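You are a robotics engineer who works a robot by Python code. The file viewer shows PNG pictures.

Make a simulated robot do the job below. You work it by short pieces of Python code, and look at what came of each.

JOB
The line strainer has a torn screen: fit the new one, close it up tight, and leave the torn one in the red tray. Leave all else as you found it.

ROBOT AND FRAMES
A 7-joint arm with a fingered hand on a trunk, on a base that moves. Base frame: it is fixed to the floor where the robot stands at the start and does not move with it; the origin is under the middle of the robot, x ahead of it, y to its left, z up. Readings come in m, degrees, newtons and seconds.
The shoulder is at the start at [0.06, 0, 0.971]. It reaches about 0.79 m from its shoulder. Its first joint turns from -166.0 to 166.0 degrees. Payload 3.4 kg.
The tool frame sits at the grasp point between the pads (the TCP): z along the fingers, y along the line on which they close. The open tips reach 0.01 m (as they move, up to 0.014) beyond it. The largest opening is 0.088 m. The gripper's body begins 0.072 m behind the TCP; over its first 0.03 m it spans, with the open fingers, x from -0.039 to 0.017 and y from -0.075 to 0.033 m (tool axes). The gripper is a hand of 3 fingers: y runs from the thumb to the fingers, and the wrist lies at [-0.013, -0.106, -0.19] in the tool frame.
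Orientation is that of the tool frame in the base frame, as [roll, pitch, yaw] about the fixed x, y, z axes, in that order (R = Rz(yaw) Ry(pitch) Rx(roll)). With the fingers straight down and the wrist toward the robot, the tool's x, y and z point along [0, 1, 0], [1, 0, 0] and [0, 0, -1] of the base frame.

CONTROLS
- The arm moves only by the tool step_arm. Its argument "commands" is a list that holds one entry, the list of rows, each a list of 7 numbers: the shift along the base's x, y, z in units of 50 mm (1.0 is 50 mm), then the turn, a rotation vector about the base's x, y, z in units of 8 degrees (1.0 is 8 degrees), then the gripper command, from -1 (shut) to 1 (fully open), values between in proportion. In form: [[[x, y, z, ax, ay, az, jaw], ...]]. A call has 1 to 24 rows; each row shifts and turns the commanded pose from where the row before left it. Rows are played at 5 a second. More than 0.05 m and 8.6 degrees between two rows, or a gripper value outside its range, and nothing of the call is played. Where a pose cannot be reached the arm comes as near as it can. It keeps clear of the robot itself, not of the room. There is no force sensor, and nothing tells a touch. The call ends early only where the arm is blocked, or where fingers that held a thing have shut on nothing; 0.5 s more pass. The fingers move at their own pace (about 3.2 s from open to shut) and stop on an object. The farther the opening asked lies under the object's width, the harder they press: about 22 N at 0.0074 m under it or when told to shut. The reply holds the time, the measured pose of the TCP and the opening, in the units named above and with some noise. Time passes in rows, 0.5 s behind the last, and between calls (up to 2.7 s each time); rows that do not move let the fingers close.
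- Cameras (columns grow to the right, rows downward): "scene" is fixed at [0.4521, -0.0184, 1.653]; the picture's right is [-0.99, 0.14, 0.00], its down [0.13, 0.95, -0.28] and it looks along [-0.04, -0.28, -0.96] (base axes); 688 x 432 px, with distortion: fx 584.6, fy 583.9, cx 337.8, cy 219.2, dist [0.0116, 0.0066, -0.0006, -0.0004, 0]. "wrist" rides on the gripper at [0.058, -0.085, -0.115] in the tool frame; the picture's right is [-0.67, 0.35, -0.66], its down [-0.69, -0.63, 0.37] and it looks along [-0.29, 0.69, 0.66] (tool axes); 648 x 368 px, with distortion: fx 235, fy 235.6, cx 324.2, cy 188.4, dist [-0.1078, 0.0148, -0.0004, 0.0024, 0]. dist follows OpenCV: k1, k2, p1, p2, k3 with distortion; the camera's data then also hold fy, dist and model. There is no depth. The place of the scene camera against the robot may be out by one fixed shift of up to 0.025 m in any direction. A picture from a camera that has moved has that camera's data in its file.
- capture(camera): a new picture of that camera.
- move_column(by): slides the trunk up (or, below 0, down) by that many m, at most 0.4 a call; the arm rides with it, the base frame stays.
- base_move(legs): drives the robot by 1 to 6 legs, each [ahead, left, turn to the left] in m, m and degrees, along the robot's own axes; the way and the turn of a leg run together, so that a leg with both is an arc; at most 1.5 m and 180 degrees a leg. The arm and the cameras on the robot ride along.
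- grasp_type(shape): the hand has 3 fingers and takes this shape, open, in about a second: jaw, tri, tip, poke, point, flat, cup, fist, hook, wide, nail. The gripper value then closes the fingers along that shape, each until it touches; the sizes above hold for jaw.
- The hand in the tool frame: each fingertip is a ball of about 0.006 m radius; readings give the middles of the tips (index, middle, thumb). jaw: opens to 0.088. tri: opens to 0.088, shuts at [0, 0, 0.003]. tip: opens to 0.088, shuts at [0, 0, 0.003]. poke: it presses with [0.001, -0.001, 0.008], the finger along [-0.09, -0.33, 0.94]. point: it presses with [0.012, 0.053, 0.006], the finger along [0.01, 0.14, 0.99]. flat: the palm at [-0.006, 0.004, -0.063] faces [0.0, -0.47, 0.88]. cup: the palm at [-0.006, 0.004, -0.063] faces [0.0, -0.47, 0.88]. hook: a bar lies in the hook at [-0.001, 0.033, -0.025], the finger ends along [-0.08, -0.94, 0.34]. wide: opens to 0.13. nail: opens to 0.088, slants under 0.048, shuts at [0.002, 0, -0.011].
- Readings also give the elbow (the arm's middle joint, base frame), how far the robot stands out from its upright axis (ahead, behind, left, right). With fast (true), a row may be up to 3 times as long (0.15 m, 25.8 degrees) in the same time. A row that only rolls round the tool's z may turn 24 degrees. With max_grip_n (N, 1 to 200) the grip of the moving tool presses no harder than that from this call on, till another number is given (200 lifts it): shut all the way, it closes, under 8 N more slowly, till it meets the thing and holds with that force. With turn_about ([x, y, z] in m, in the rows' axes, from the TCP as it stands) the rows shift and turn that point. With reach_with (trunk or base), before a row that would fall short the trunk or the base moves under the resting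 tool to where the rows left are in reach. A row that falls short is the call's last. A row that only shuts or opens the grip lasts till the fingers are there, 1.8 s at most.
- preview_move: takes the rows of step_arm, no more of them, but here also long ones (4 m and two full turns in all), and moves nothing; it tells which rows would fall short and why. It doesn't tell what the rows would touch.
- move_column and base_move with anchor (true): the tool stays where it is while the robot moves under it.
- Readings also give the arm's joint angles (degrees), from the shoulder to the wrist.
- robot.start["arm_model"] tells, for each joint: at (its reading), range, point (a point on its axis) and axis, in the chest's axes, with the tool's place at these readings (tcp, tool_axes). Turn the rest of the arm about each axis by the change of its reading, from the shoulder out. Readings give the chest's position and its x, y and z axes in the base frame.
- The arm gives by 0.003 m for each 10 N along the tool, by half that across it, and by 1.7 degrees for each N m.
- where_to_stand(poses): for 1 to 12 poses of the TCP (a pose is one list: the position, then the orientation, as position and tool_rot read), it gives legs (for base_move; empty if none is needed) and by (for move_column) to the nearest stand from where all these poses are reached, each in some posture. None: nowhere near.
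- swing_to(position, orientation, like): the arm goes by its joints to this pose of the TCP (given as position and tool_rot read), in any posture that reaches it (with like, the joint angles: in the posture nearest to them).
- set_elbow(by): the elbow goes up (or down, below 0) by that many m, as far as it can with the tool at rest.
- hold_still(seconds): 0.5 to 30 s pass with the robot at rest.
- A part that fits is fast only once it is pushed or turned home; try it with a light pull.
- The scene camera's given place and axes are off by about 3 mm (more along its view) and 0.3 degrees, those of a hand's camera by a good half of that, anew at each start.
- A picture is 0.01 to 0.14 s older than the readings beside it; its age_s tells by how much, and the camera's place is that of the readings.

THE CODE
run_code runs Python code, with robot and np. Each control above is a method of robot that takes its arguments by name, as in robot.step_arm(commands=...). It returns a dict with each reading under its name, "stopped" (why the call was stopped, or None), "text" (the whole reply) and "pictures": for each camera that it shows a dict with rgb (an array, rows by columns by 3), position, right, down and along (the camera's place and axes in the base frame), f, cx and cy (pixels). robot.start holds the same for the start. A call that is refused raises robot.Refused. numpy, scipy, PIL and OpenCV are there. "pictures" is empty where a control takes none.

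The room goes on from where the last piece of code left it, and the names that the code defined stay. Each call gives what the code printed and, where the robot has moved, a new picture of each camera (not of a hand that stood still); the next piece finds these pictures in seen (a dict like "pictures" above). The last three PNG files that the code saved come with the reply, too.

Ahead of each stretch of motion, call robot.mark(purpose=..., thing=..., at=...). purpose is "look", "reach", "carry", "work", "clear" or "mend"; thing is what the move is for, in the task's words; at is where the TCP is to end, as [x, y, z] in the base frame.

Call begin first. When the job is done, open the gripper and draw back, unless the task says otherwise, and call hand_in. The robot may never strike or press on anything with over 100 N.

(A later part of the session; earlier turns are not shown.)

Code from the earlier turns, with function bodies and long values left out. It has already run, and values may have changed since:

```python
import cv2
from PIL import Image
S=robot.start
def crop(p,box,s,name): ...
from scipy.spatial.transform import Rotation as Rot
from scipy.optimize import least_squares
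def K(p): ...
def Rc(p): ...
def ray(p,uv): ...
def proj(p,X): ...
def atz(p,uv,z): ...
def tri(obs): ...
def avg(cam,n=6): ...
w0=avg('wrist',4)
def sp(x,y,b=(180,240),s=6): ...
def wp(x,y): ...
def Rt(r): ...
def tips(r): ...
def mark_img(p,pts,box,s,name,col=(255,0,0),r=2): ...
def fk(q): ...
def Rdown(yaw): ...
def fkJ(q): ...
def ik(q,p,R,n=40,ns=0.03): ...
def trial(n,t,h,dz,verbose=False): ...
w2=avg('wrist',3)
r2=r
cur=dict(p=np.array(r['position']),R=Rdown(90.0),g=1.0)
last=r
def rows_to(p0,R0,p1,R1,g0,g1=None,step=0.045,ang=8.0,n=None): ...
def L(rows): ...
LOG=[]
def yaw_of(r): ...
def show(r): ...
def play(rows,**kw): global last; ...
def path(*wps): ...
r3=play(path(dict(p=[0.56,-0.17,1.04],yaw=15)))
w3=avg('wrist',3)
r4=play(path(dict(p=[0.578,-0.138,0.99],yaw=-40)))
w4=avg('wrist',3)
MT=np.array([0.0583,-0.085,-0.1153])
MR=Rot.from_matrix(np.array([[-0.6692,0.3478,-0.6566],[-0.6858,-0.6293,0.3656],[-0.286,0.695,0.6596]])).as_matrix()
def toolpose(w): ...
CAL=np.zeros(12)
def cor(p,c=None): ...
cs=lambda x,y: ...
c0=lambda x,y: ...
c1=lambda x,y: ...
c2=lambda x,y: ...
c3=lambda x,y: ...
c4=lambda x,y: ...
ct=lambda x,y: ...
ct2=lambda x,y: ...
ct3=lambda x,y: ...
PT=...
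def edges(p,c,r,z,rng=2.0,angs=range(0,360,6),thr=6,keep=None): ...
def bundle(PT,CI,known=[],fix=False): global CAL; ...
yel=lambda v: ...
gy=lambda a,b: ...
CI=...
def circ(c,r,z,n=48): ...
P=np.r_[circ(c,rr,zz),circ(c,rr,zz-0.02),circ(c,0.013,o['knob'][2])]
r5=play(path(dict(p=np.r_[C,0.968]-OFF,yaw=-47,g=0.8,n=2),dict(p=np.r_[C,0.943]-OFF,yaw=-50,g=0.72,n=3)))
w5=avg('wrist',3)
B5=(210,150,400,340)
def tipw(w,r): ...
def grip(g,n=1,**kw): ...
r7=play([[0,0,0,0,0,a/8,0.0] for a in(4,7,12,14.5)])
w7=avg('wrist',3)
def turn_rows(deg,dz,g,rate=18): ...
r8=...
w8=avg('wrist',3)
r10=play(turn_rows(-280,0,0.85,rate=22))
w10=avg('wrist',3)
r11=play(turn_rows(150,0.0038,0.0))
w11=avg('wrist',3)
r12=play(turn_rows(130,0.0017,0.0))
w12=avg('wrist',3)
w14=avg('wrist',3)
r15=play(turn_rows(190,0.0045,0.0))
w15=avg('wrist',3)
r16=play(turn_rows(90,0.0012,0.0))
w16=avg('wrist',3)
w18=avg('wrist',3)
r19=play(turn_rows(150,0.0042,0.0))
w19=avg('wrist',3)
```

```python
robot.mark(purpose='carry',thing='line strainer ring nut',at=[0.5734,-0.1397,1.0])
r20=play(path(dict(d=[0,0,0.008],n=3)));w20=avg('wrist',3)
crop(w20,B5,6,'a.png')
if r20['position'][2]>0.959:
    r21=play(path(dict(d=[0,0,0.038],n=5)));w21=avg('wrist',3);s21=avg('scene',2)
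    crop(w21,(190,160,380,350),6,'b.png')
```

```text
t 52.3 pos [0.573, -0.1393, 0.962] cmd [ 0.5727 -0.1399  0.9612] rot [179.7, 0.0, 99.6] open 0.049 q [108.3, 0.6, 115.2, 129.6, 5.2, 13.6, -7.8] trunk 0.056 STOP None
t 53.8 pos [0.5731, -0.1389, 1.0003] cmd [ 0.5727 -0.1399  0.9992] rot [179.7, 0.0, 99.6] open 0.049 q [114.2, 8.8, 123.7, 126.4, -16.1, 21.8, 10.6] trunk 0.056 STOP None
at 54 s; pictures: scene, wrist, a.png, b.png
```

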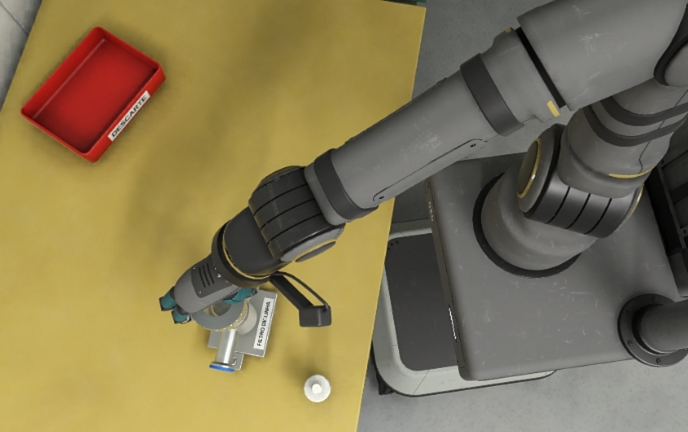

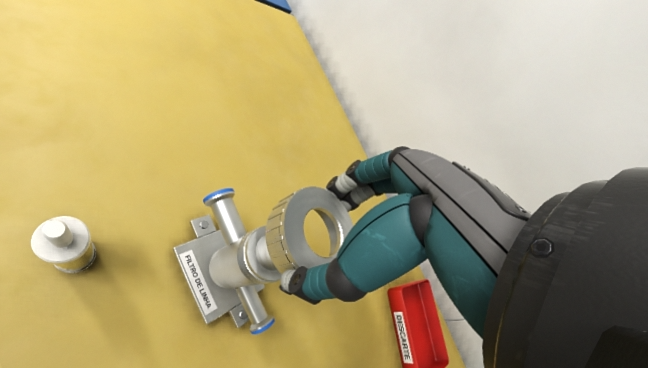

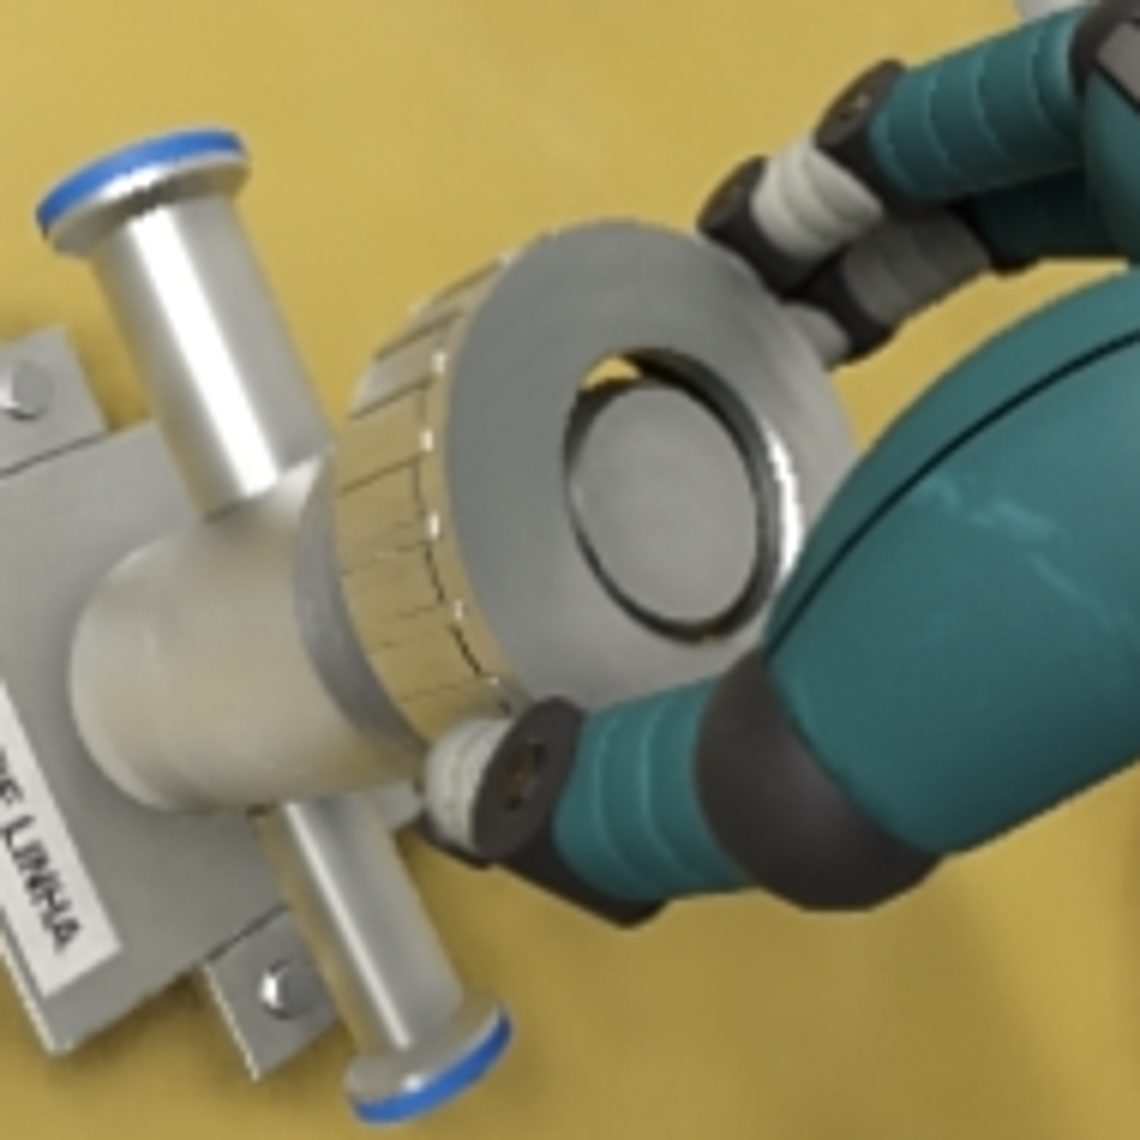

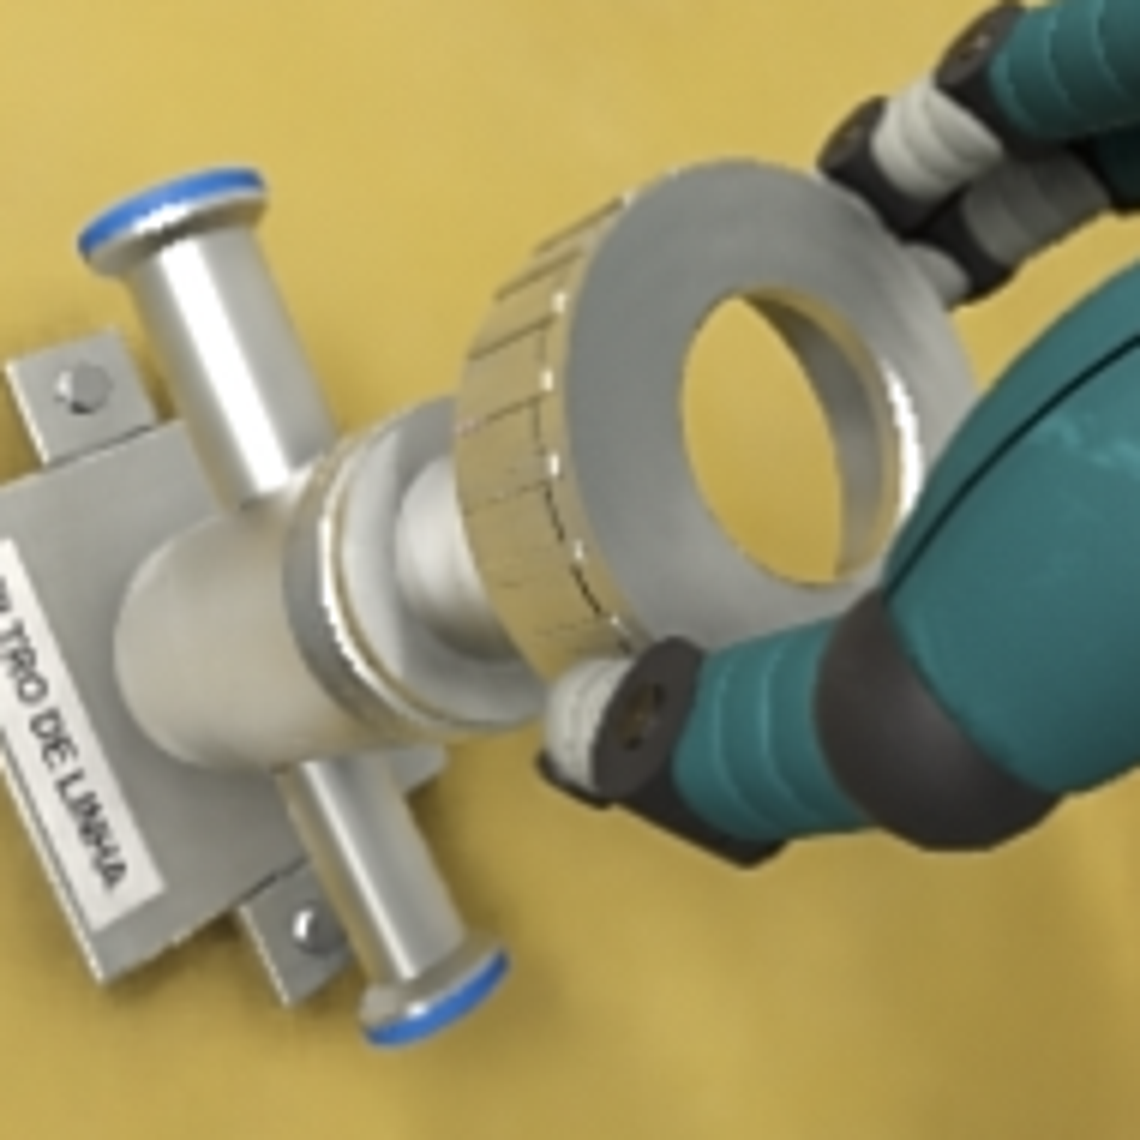

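```python
b5=lambda w,x,y:(w,sp(x,y,B5,6));b21=lambda x,y:(w21,sp(x,y,(190,160),6))
PT['BR']=[b5(w5,226,347),b5(w10,217,357),b5(w18,208,357),b5(w11,325,990),b5(w19,308,997),b5(w20,290,988),b21(322,930)]
PT['BL']=[b5(w5,182,1055),b5(w10,168,1055),b5(w18,157,1050),b5(w11,50,362),b5(w15,255,370),b5(w19,35,380),b21(83,390),c4(277,807)]
PT['PB']+=[b5(w11,82,1057),b5(w19,68,1067),b21(103,983),b5(w8,8,372),b5(w20,58,1055)]
PT['PA']+=[b5(w15,30,360)];PT['PC']+=[b5(w8,376,963),b5(w16,360,962),b5(w12,360,966)];PT['PD']+=[b5(w7,196,333)]
PT['stem']+=[b5(w18,1118,1085),b5(w8,882,52),b5(w12,868,66)]
o=bundle(PT,CI)
ims=[]
for w in(w11,w15,w19,w21,w18,w0):
    u=proj(cor(w),[*o['stem'][:2],0.87])[0].astype(int);box=(u[0]-55,u[1]-55,u[0]+55,u[1]+55);print(box)
    mark_img(cor(w),np.r_[circ(o['stem'],0.006,o['stem'][2],12),circ(o['stem'],0.017,0.892,24),circ(o['stem'],0.017,0.82,24)],box,5,'t.png',r=1);ims.append(np.array(Image.open('t.png')))
Image.fromarray(np.vstack([np.hstack(ims[:3]),np.hstack(ims[3:])])).save('t.png')
```

```text
cal [-0.0006 -0.0021  0.0001 -0.0002 -0.0018 -0.0016 -0.0052 -0.0065  0.0112
 -0.0025 -0.0003 -0.0019] rms 0.9370914567033365
PA [ 0.55   -0.0862  0.828 ] [0.0005 0.0005 0.002 ]
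PB [ 0.5225 -0.1701  0.8275] [0.0003 0.0003 0.0019]
PC [ 0.6239 -0.1112  0.8272] [0.0004 0.0004 0.0021]
PD [ 0.597  -0.194   0.8272] [0.0007 0.0005 0.002 ]
knob [ 0.573  -0.1401  0.9687] [0.0004 0.0003 0.0018]
stem [ 0.481  -0.034   0.9185] [0.0006 0.0005 0.0018]
lab1 [ 0.742  -0.4341  0.847 ] [0.0009 0.001  0.0023]
lab2 [ 0.6809 -0.5011  0.848 ] [0.0009 0.0011 0.0023]
lab3 [ 0.6802 -0.5007  0.8319] [0.001  0.0011 0.0024]
lab4 [ 0.7412 -0.4336  0.831 ] [0.0011 0.0011 0.0025]
BR [ 0.5545 -0.1944  0.8299] [0.0003 0.0004 0.0019]
BL [ 0.591  -0.0859  0.8293] [0.0003 0.0003 0.0019]
cap [ 0.5735 -0.1402  0.9498  0.0299] [0.0002 0.0002 0.0017 0.0001] 203
(np.int64(-6), np.int64(170), np.int64(104), np.int64(280))
(np.int64(95), np.int64(73), np.int64(205), np.int64(183))
(np.int64(-2), np.int64(171), np.int64(108), np.int64(281))
(np.int64(11), np.int64(188), np.int64(121), np.int64(298))
(np.int64(302), np.int64(273), np.int64(412), np.int64(383))
(np.int64(126), np.int64(-15), np.int64(236), np.int64(95))
at 54 s; pictures: t.png
```

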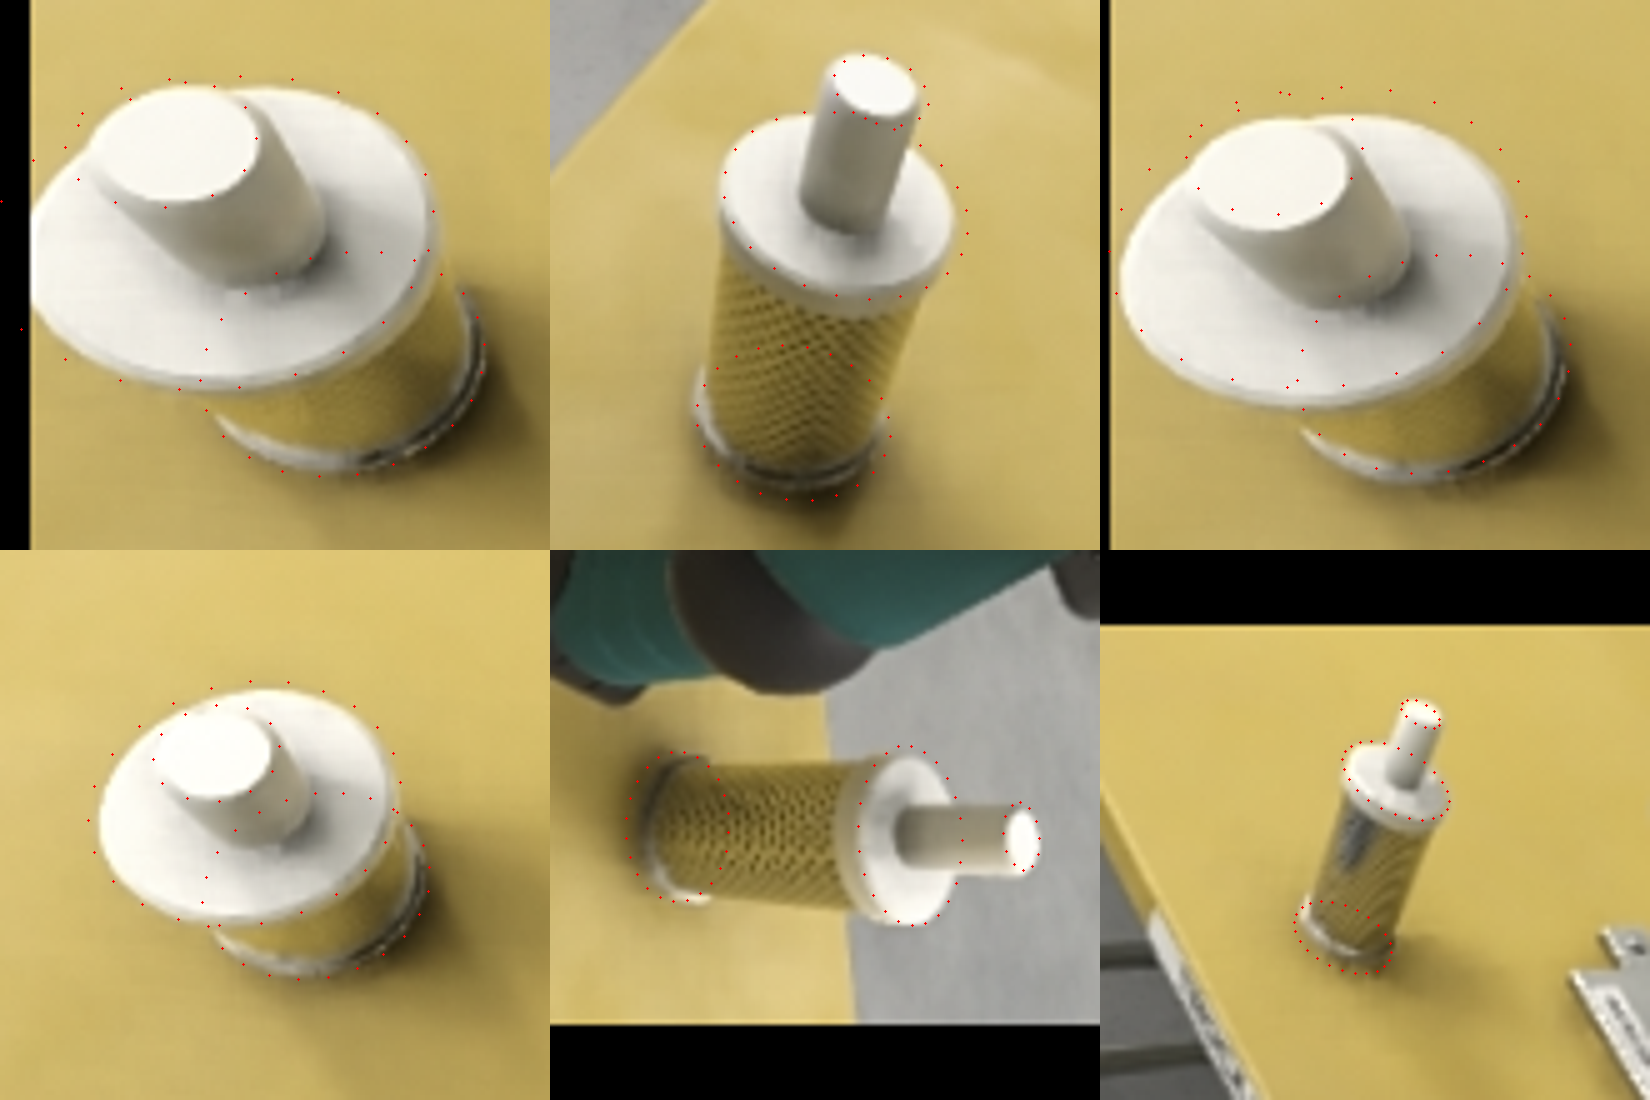

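```python
D=np.array([np.array(r['position'])-c['p'] for c,r in LOG]);print(D.mean(0),D.std(0))
free=[i for i,(c,r) in enumerate(LOG) if c['g']>0.5 or c['p'][2]>0.953];print(D[free].mean(0),D[free].std(0))
def mk(w,p,R):
    q=dict(w);q['position']=p+R@MT;q['right'],q['down'],q['along']=MR@R.T;return q
def near_log(w):
    p,R=toolpose(w)
    return min(LOG,key=lambda e:np.linalg.norm(np.array(e[1]['position'])-p)+np.linalg.norm(Rt(e[1])-R)*0.1)
WR={id(w):r for w,r in[(w0,S),(w2,r2),(w3,r3),(w4,r4),(w5,r5),(w7,r7),(w8,r8),(w10,r10),(w11,r11),(w12,r12),(w15,r15),(w16,r16),(w18,LOG[-4][1]),(w19,r19),(w20,r20),(w21,r21)]}
def prior(w):
    p,R=toolpose(w)
    if id(w) in WR:
        r=WR[id(w)];p=(p+r['position'])/2;R=Rot.from_matrix([R,Rt(r)]).mean().as_matrix()
    return p,R
HC=mk(w0,np.zeros(3),np.eye(3))
TIPOBS=[(sp(408,226,(250,140),5),[0.005,0.049,0.0023]),(sp(468,288,(250,140),5),[-0.0088,0.0503,0.003])]
POSE={}
def bundle2(PT,CI,quiet=False):
    global CAL
    names=list(PT);cn=list(CI);X0=[tri([(cor(p),u) for p,u in PT[n]])[0] for n in names]
    pics={id(p):p for n in names for p,u in PT[n]};pics.update({id(p):p for n in cn for p,u in CI[n][1]})
    ws=[k for k,p in pics.items() if p['f']<300];pri={k:prior(pics[k]) for k in ws}
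    a=12+3*len(names);b=a+4*len(cn)
    x0=np.r_[CAL,np.ravel(X0),np.ravel([CI[n][0] for n in cn]),np.zeros(6*len(ws))]
    ob={k:[(i,u) for i,n in enumerate(names) for p,u in PT[n] if id(p)==k] for k in pics}
    cb={k:[(i,np.array([Rc(p)@ray(p,u)[1] for p,u in CI[n][1] if id(p)==k])) for i,n in enumerate(cn)] for k in pics}
    def pose(x,k): d=x[b+6*ws.index(k):][:6];return pri[k][0]+d[:3],cv2.Rodrigues(d[3:])[0]@pri[k][1]
    def res(x):
        c=x[:12];o=[c/np.r_[[.0015]*3,[.003]*3,[.02]*3,[.005]*3],(x[b:].reshape(-1,6)/np.r_[[.0005]*3,[.0015]*3]).ravel()];X=x[12:a].reshape(-1,3)
        for u,Y in TIPOBS:o.append((proj(cor(HC,c),Y)[0]-u)/1.0)
        for k,p in pics.items():
            q=cor(mk(p,*pose(x,k)) if k in ws else p,c)
            if ob[k]:o.append(((proj(q,X[[i for i,u in ob[k]]])-[u for i,u in ob[k]])/0.5).ravel())
            for i,U in cb[k]:
                if len(U):
                    cx,cy,z,r=x[a+4*i:][:4];d=U@Rc(q);l=(z-q['position'][2])/d[:,2];Y=q['position']+l[:,None]*d
                    o.append((np.hypot(Y[:,0]-cx,Y[:,1]-cy)-r)/l*p['f']/0.8)
        return np.concatenate(o)
    s=least_squares(res,x0,loss='soft_l1',x_scale=1e-3,max_nfev=15);x=s.x;CAL=x[:12];sd=np.sqrt(np.diag(np.linalg.pinv(s.jac.T@s.jac)))
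    print('cal',CAL,'rms',np.sqrt(np.mean(s.fun**2)));out={}
    for k in ws:POSE[k]=pose(x,k)
    for i,n in enumerate(names): out[n]=x[12+3*i:15+3*i];print(n,out[n],sd[12+3*i:15+3*i])
    for i,n in enumerate(cn): k=a+4*i;out[n]=x[k:k+4];print(n,out[n],sd[k:k+4],len(CI[n][1]))
    return out
def best(w): return cor(w) if w['f']>300 else cor(mk(w,*POSE.get(id(w),prior(w))))
PT['stem']+=[(w11,sp(175,143,(-6,170),5)),(w15,sp(876-550,85,(95,73),5)),(w19,sp(1272-1100,175,(-2,171),5)),(w21,sp(213,754-550,(11,188),5))]
o=bundle2(PT,CI)
ims=[]
for w in(w11,w15,w4,w21,w18,w0):
    u=proj(best(w),[*o['stem'][:2],0.825])[0].astype(int);box=(u[0]-34,u[1]-34,u[0]+34,u[1]+34)
    mark_img(best(w),np.r_[circ(o['stem'],0.0165,0.823,24)],box,8,'t.png',r=1);ims.append(np.array(Image.open('t.png')))
Image.fromarray(np.vstack([np.hstack(ims[:3]),np.hstack(ims[3:])])).save('t.png')
```

```text
[0.0008 0.0001 0.001 ] [0.0007 0.0006 0.0012]
[0.0006 0.0001 0.0011] [0.0007 0.0007 0.0009]
cal [-0.0008 -0.0017  0.0004 -0.0017 -0.0013 -0.0007 -0.0044 -0.0077  0.0129
 -0.0006  0.0012 -0.0003] rms 0.615974893212717
PA [ 0.55   -0.086   0.8279] [0.0005 0.0005 0.0014]
PB [ 0.5224 -0.1696  0.8277] [0.0004 0.0004 0.0012]
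PC [ 0.624  -0.1106  0.8279] [0.0004 0.0005 0.0015]
PD [ 0.5965 -0.194   0.8282] [0.0006 0.0007 0.0015]
knob [ 0.5729 -0.1399  0.9683] [0.0005 0.0004 0.001 ]
stem [ 0.4809 -0.0343  0.9186] [0.0004 0.0005 0.0009]
lab1 [ 0.7423 -0.4328  0.8469] [0.0012 0.0012 0.002 ]
lab2 [ 0.6815 -0.4999  0.8477] [0.0012 0.0013 0.002 ]
lab3 [ 0.6808 -0.4994  0.8316] [0.0013 0.0013 0.0021]
lab4 [ 0.7415 -0.4322  0.8309] [0.0013 0.0013 0.0022]
BR [ 0.5548 -0.1942  0.8293] [0.0003 0.0004 0.0013]
BL [ 0.5913 -0.0857  0.8296] [0.0003 0.0004 0.0012]
cap [ 0.5733 -0.1401  0.9495  0.03  ] [0.0003 0.0004 0.0009 0.0001] 203
at 54 s; pictures: t.png
```

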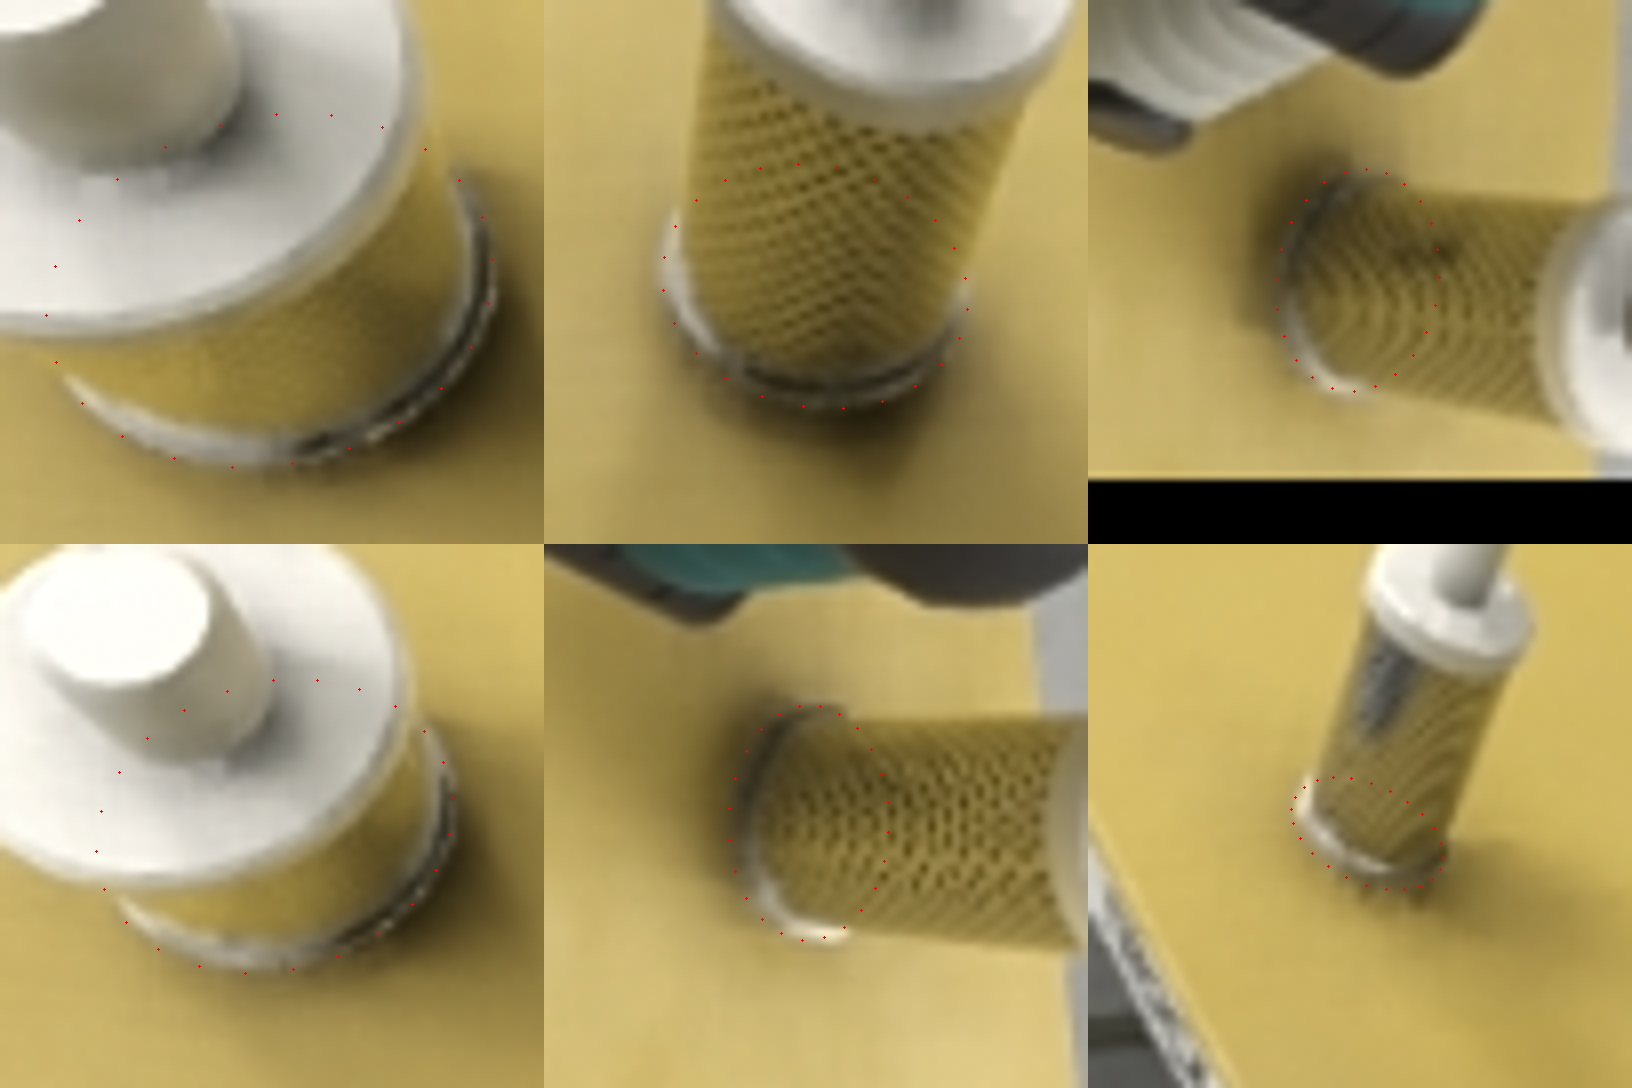

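```python
OFF=np.array([0.0007,0.0001,0.001]);ZT=0.8225;C=np.array([0.5732,-0.1400]);NS=o['stem'].copy()
def hand(w): return mk(w,np.zeros(3),np.eye(3))
def fitc(w,c,r,z,rng=3,keep=None,angs=range(0,360,5),cam=None):
    h=cam or hand(w)
    for g in(rng,1.5):
        E=edges(h,c,r,z,g,keep=keep,angs=angs);q=cor(h)
        f=lambda x:[np.hypot(*(atz(q,u,x[2])[:2]-x[:2]))-r for p,u in E]
        s=least_squares(f,[*c,z],loss='soft_l1',f_scale=0.0002,x_scale=1e-3);c=s.x[:2];z=s.x[2]
    print('fit',s.x,len(E),np.std(s.fun));return s.x
H=cor(hand(w21))
mark_img(H,np.r_[circ([0,0],0.030,-0.008),circ([0,0],0.030,0.012),circ([0,0],0.0155,-0.008)],(255,175,365,295),9,'a.png')
```

```text
at 54 s; pictures: a.png
```

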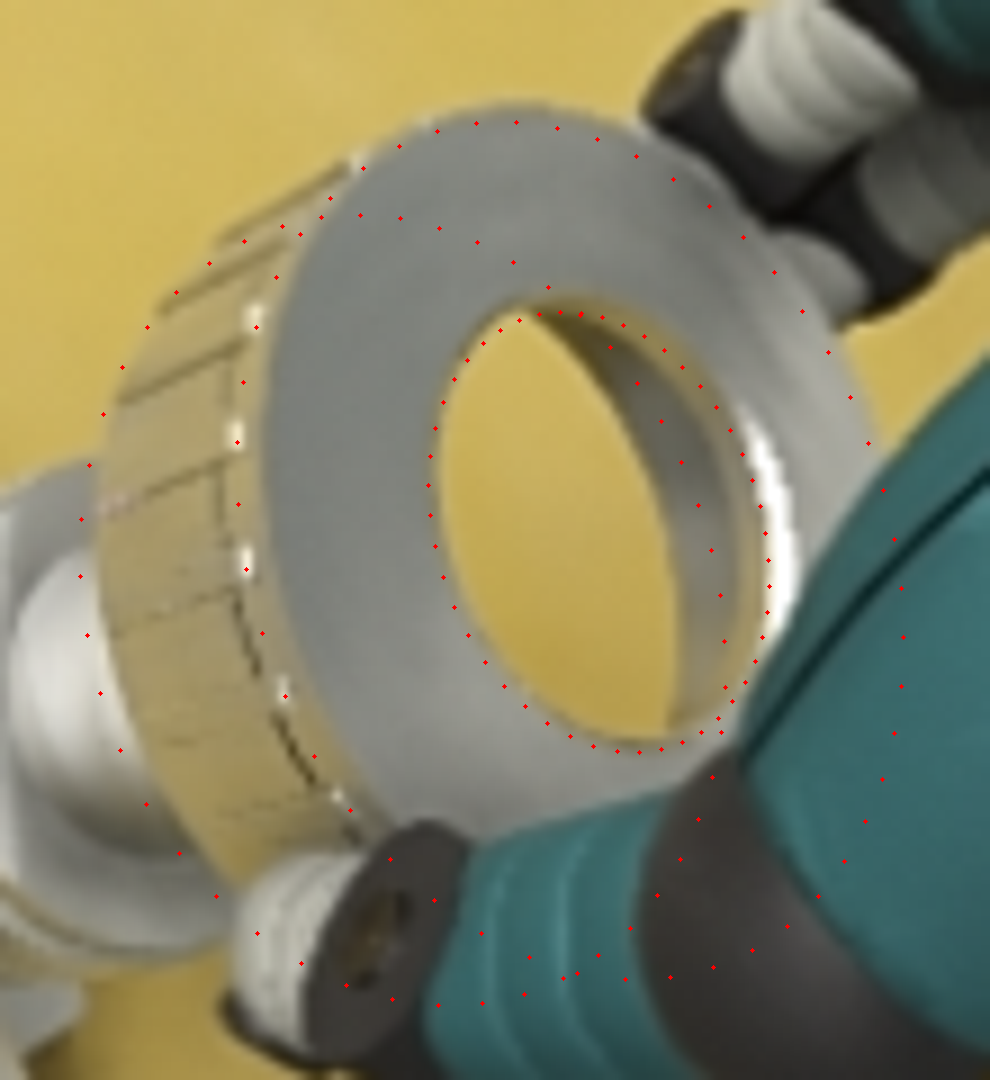

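```python
from scipy.special import comb
def cyaw(): return np.degrees(np.arctan2(cur['R'][1,0],cur['R'][0,0]))
def unwrap(y): return (y+90)%360-90
def bez(ctrl,n,yaw=None,g=None,gat=(0,1),ease=0.6):
    Pp=np.array([cur['p']]+[np.array(c,float)-OFF for c in ctrl]);k=len(Pp)-1;t=np.linspace(0,1,400)
    X=sum(comb(k,i)*((1-t)**(k-i)*t**i)[:,None]*Pp[i] for i in range(k+1));s=np.r_[0,np.cumsum(np.linalg.norm(np.diff(X,axis=0),axis=1))]
    u=np.linspace(0,1,n+1);e=(1-ease)*u+ease*(3*u**2-2*u**3);Y=np.c_[[np.interp(e*s[-1],s,X[:,j]) for j in range(3)]].T
    dy=0 if yaw is None else yaw-unwrap(cyaw());g0=cur['g'];g1=g0 if g is None else g
    return [[*((Y[i+1]-Y[i])/0.05),0,0,dy/n/8,g0+(g1-g0)*float(np.clip((u[i+1]-gat[0])/(gat[1]-gat[0]),0,1))] for i in range(n)]
def dz(*mm,g=None): return [[0,0,m/50,0,0,0,cur['g'] if g is None else g] for m in mm]
NP_=np.array([0.575,-0.36])
robot.mark(purpose='carry',thing='line strainer ring nut',at=[*NP_,0.8335])
rows=bez([[*NP_,1.0],[*NP_,0.8435]],11,yaw=100)+dz(-5,-3,-2)
print(robot.preview_move(commands=L(rows))['text'])
r22=play(rows);w22=avg('wrist',3);s22=avg('scene',2)
crop(w22,(255,175,365,315),8,'a.png')
```

```text
every row is in reach
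fingertips at the last pose, as now bent (base frame): [[0.607, -0.349, 0.83], [0.608, -0.363, 0.829], [0.543, -0.365, 0.831]]
t 56.9 pos [0.5743, -0.3598, 0.8329] cmd [ 0.5743 -0.3601  0.8325] rot [179.7, 0.0, 99.5] open 0.0492 q [77.8, 43.2, 50.6, 119.1, -30.9, 6.0, -23.0] trunk 0.056 STOP None
at 57 s; pictures: scene, wrist, a.png
```

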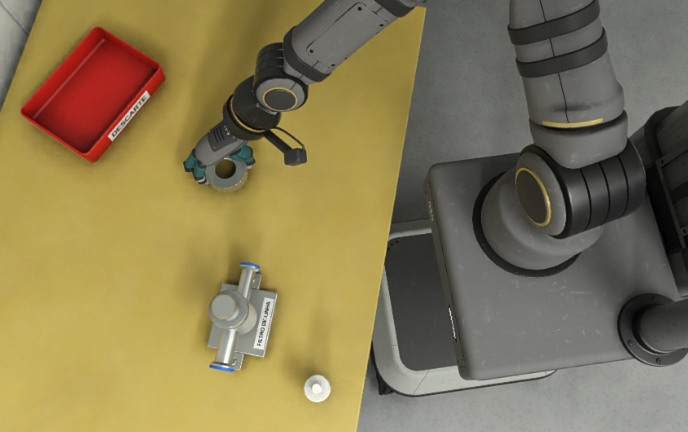

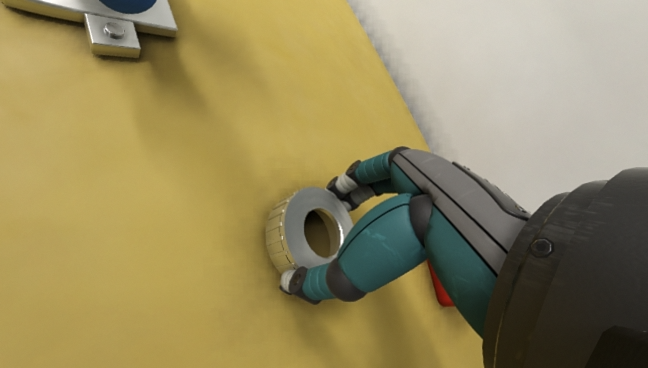

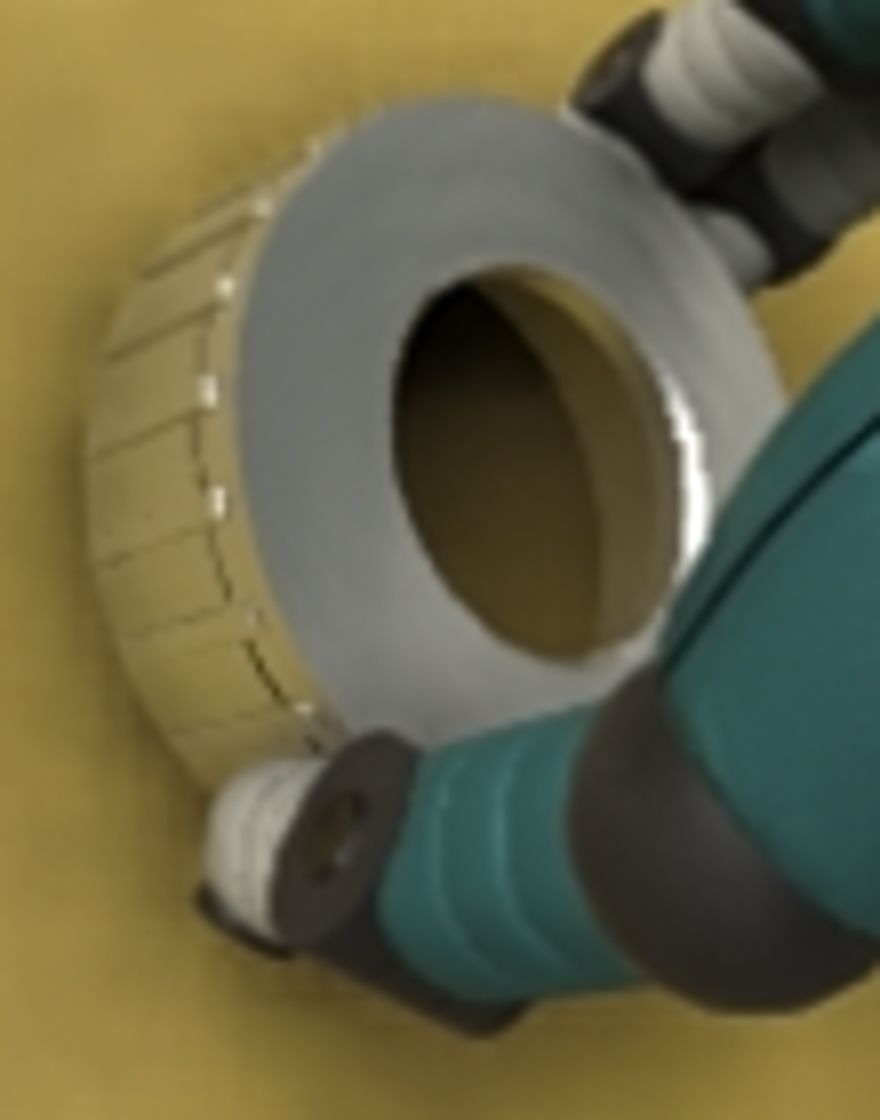

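```python
print(r22['elbow'])
robot.mark(purpose='clear',thing='line strainer ring nut',at=[*NP_,0.85])
grip(0.75,1);w23=avg('wrist',3)
assert last['opening']>0.07
robot.mark(purpose='reach',thing='line strainer cover',at=[*C,0.960])
rows=bez([[*NP_,1.06],[*C,1.06],[*C,0.99]],11,yaw=100,g=0.15,gat=(0.3,0.9))
r24=play(rows);w24=avg('wrist',3);s24=avg('scene',3);WR[id(w24)]=r24
mark_img(best(w24),np.r_[circ(C,0.012,0.9683),circ(C,0.0235,0.943),circ(C,0.025,0.938),circ(C,0.025,0.929)],(190,160,380,350),6,'a.png')
crop(s24,(170,130,310,390),4,'b.png');print(r24['elbow'])
```

```text
[0.2466, -0.3894, 1.2347]
t 58.5 pos [0.574, -0.3597, 0.833] cmd [ 0.5743 -0.3601  0.8325] rot [179.7, 0.0, 99.6] open 0.0779 q [77.8, 43.1, 50.6, 119.2, -30.9, 6.0, -23.0] trunk 0.056 STOP None
t 61.1 pos [0.5737, -0.1403, 0.9902] cmd [ 0.5725 -0.1401  0.989 ] rot [179.7, 0.0, 99.5] open 0.05 q [115.3, 6.6, 123.9, 127.4, -11.7, 19.4, 6.9] trunk 0.056 STOP None
[0.1996, -0.2256, 1.3238]
at 61 s; pictures: scene, wrist, a.png, b.png
```

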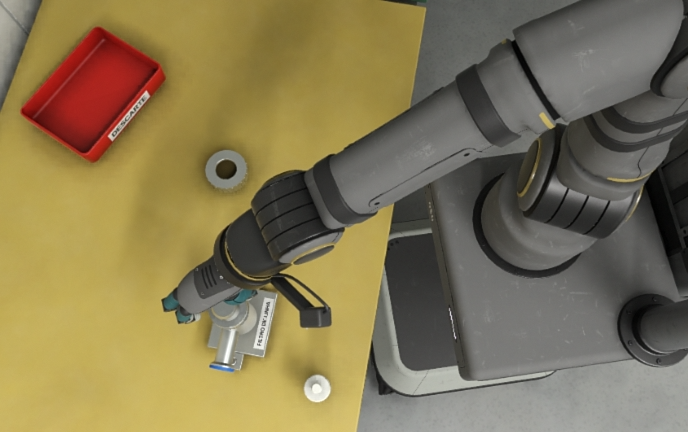

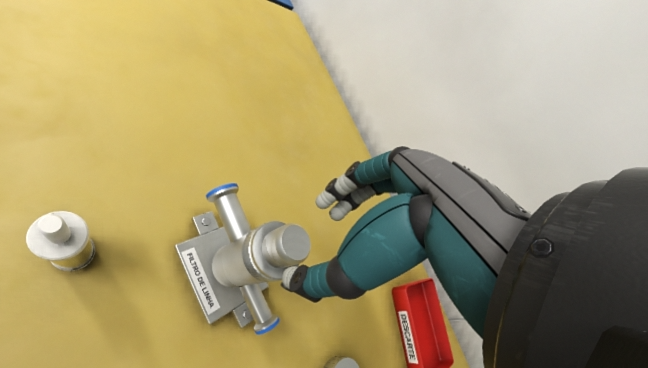

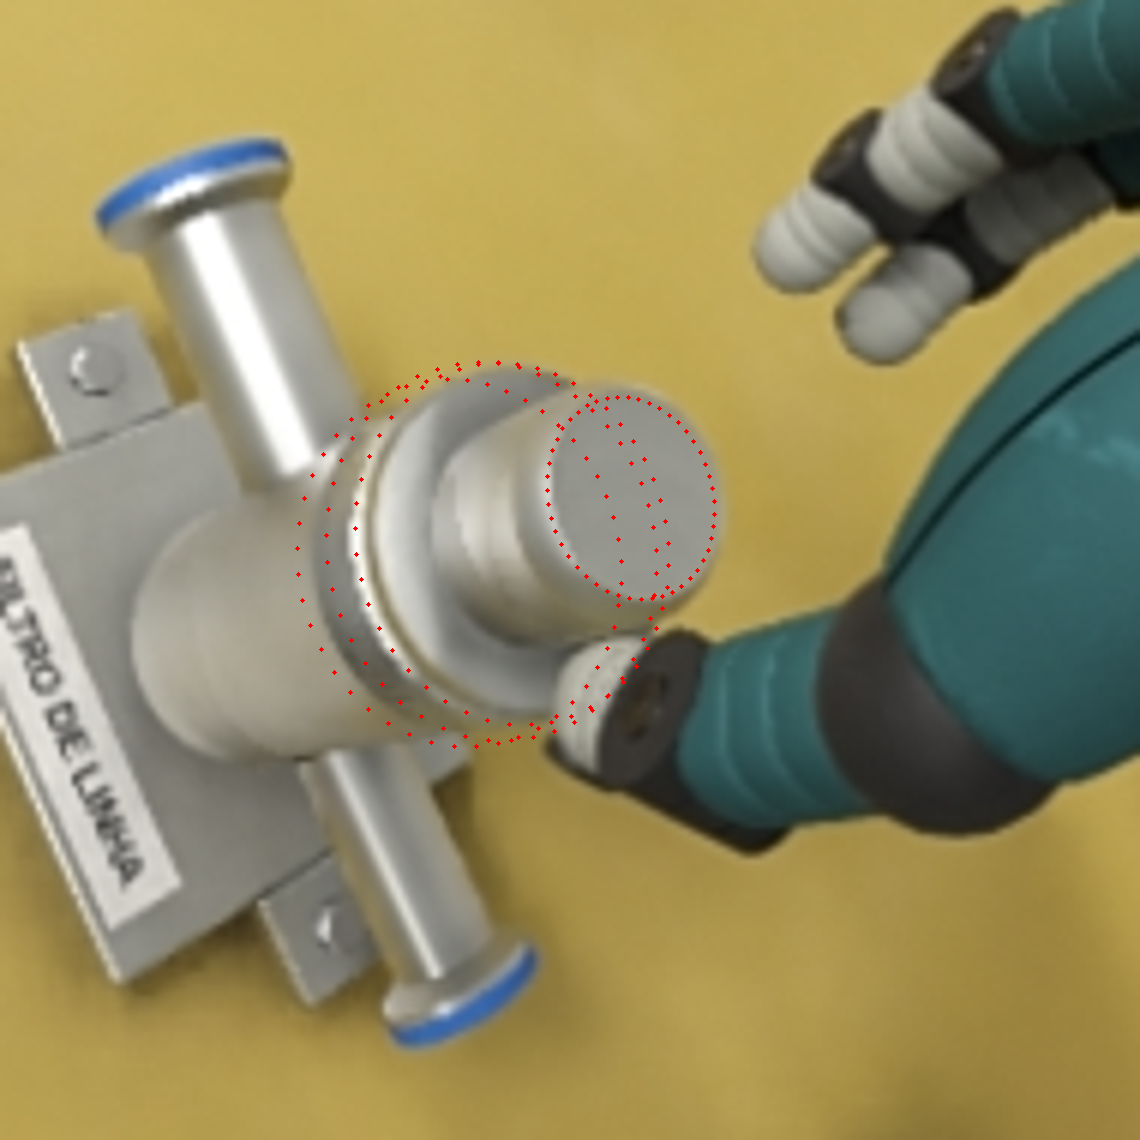

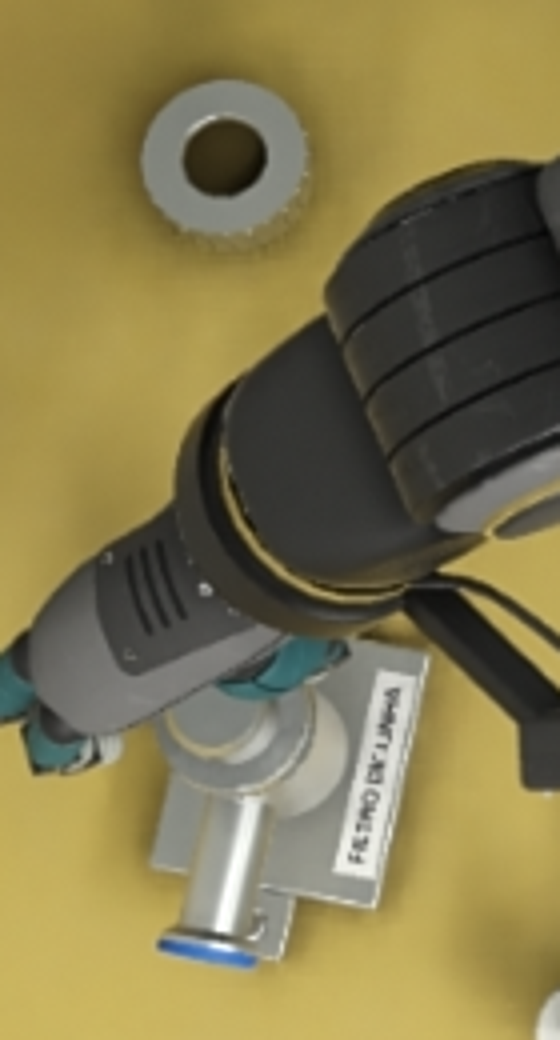

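```python
play(dz(-12,-12,-6));w25=avg('wrist',3);WR[id(w25)]=last
r26=grip(-0.7,2);w26=avg('wrist',3);WR[id(w26)]=r26;print(r26['fingertips'])
COVER_CMD=cur['p'].copy()
robot.mark(purpose='carry',thing='line strainer cover',at=[*C,1.0])
r27=play(dz(2,3,5,6,6));w27=avg('wrist',3);WR[id(w27)]=r27
crop(w26,B5,6,'a.png');crop(w27,B5,6,'b.png')
```

```text
t 62.2 pos [0.5736, -0.1411, 0.9588] cmd [ 0.5725 -0.1401  0.959 ] rot [179.7, 0.0, 99.5] open 0.051 q [107.8, -0.1, 114.4, 129.7, 8.4, 13.2, -10.7] trunk 0.056 STOP None
t 63.6 pos [0.5737, -0.1411, 0.9586] cmd [ 0.5725 -0.1401  0.959 ] rot [179.7, 0.0, 99.5] open 0.0208 q [107.8, -0.1, 114.4, 129.8, 8.4, 13.1, -10.7] trunk 0.056 STOP None
[[0.0053, 0.0165, 0.004], [-0.009, 0.0165, 0.0031], [-0.0008, -0.0189, 0.002]]
t 65.2 pos [0.5732, -0.1385, 0.9823] cmd [ 0.5725 -0.1401  0.981 ] rot [179.7, 0.0, 99.5] open 0.0198 q [111.3, 5.5, 119.6, 127.8, -10.1, 17.9, 5.6] trunk 0.056 STOP None
at 65 s; pictures: scene, wrist, a.png, b.png
```

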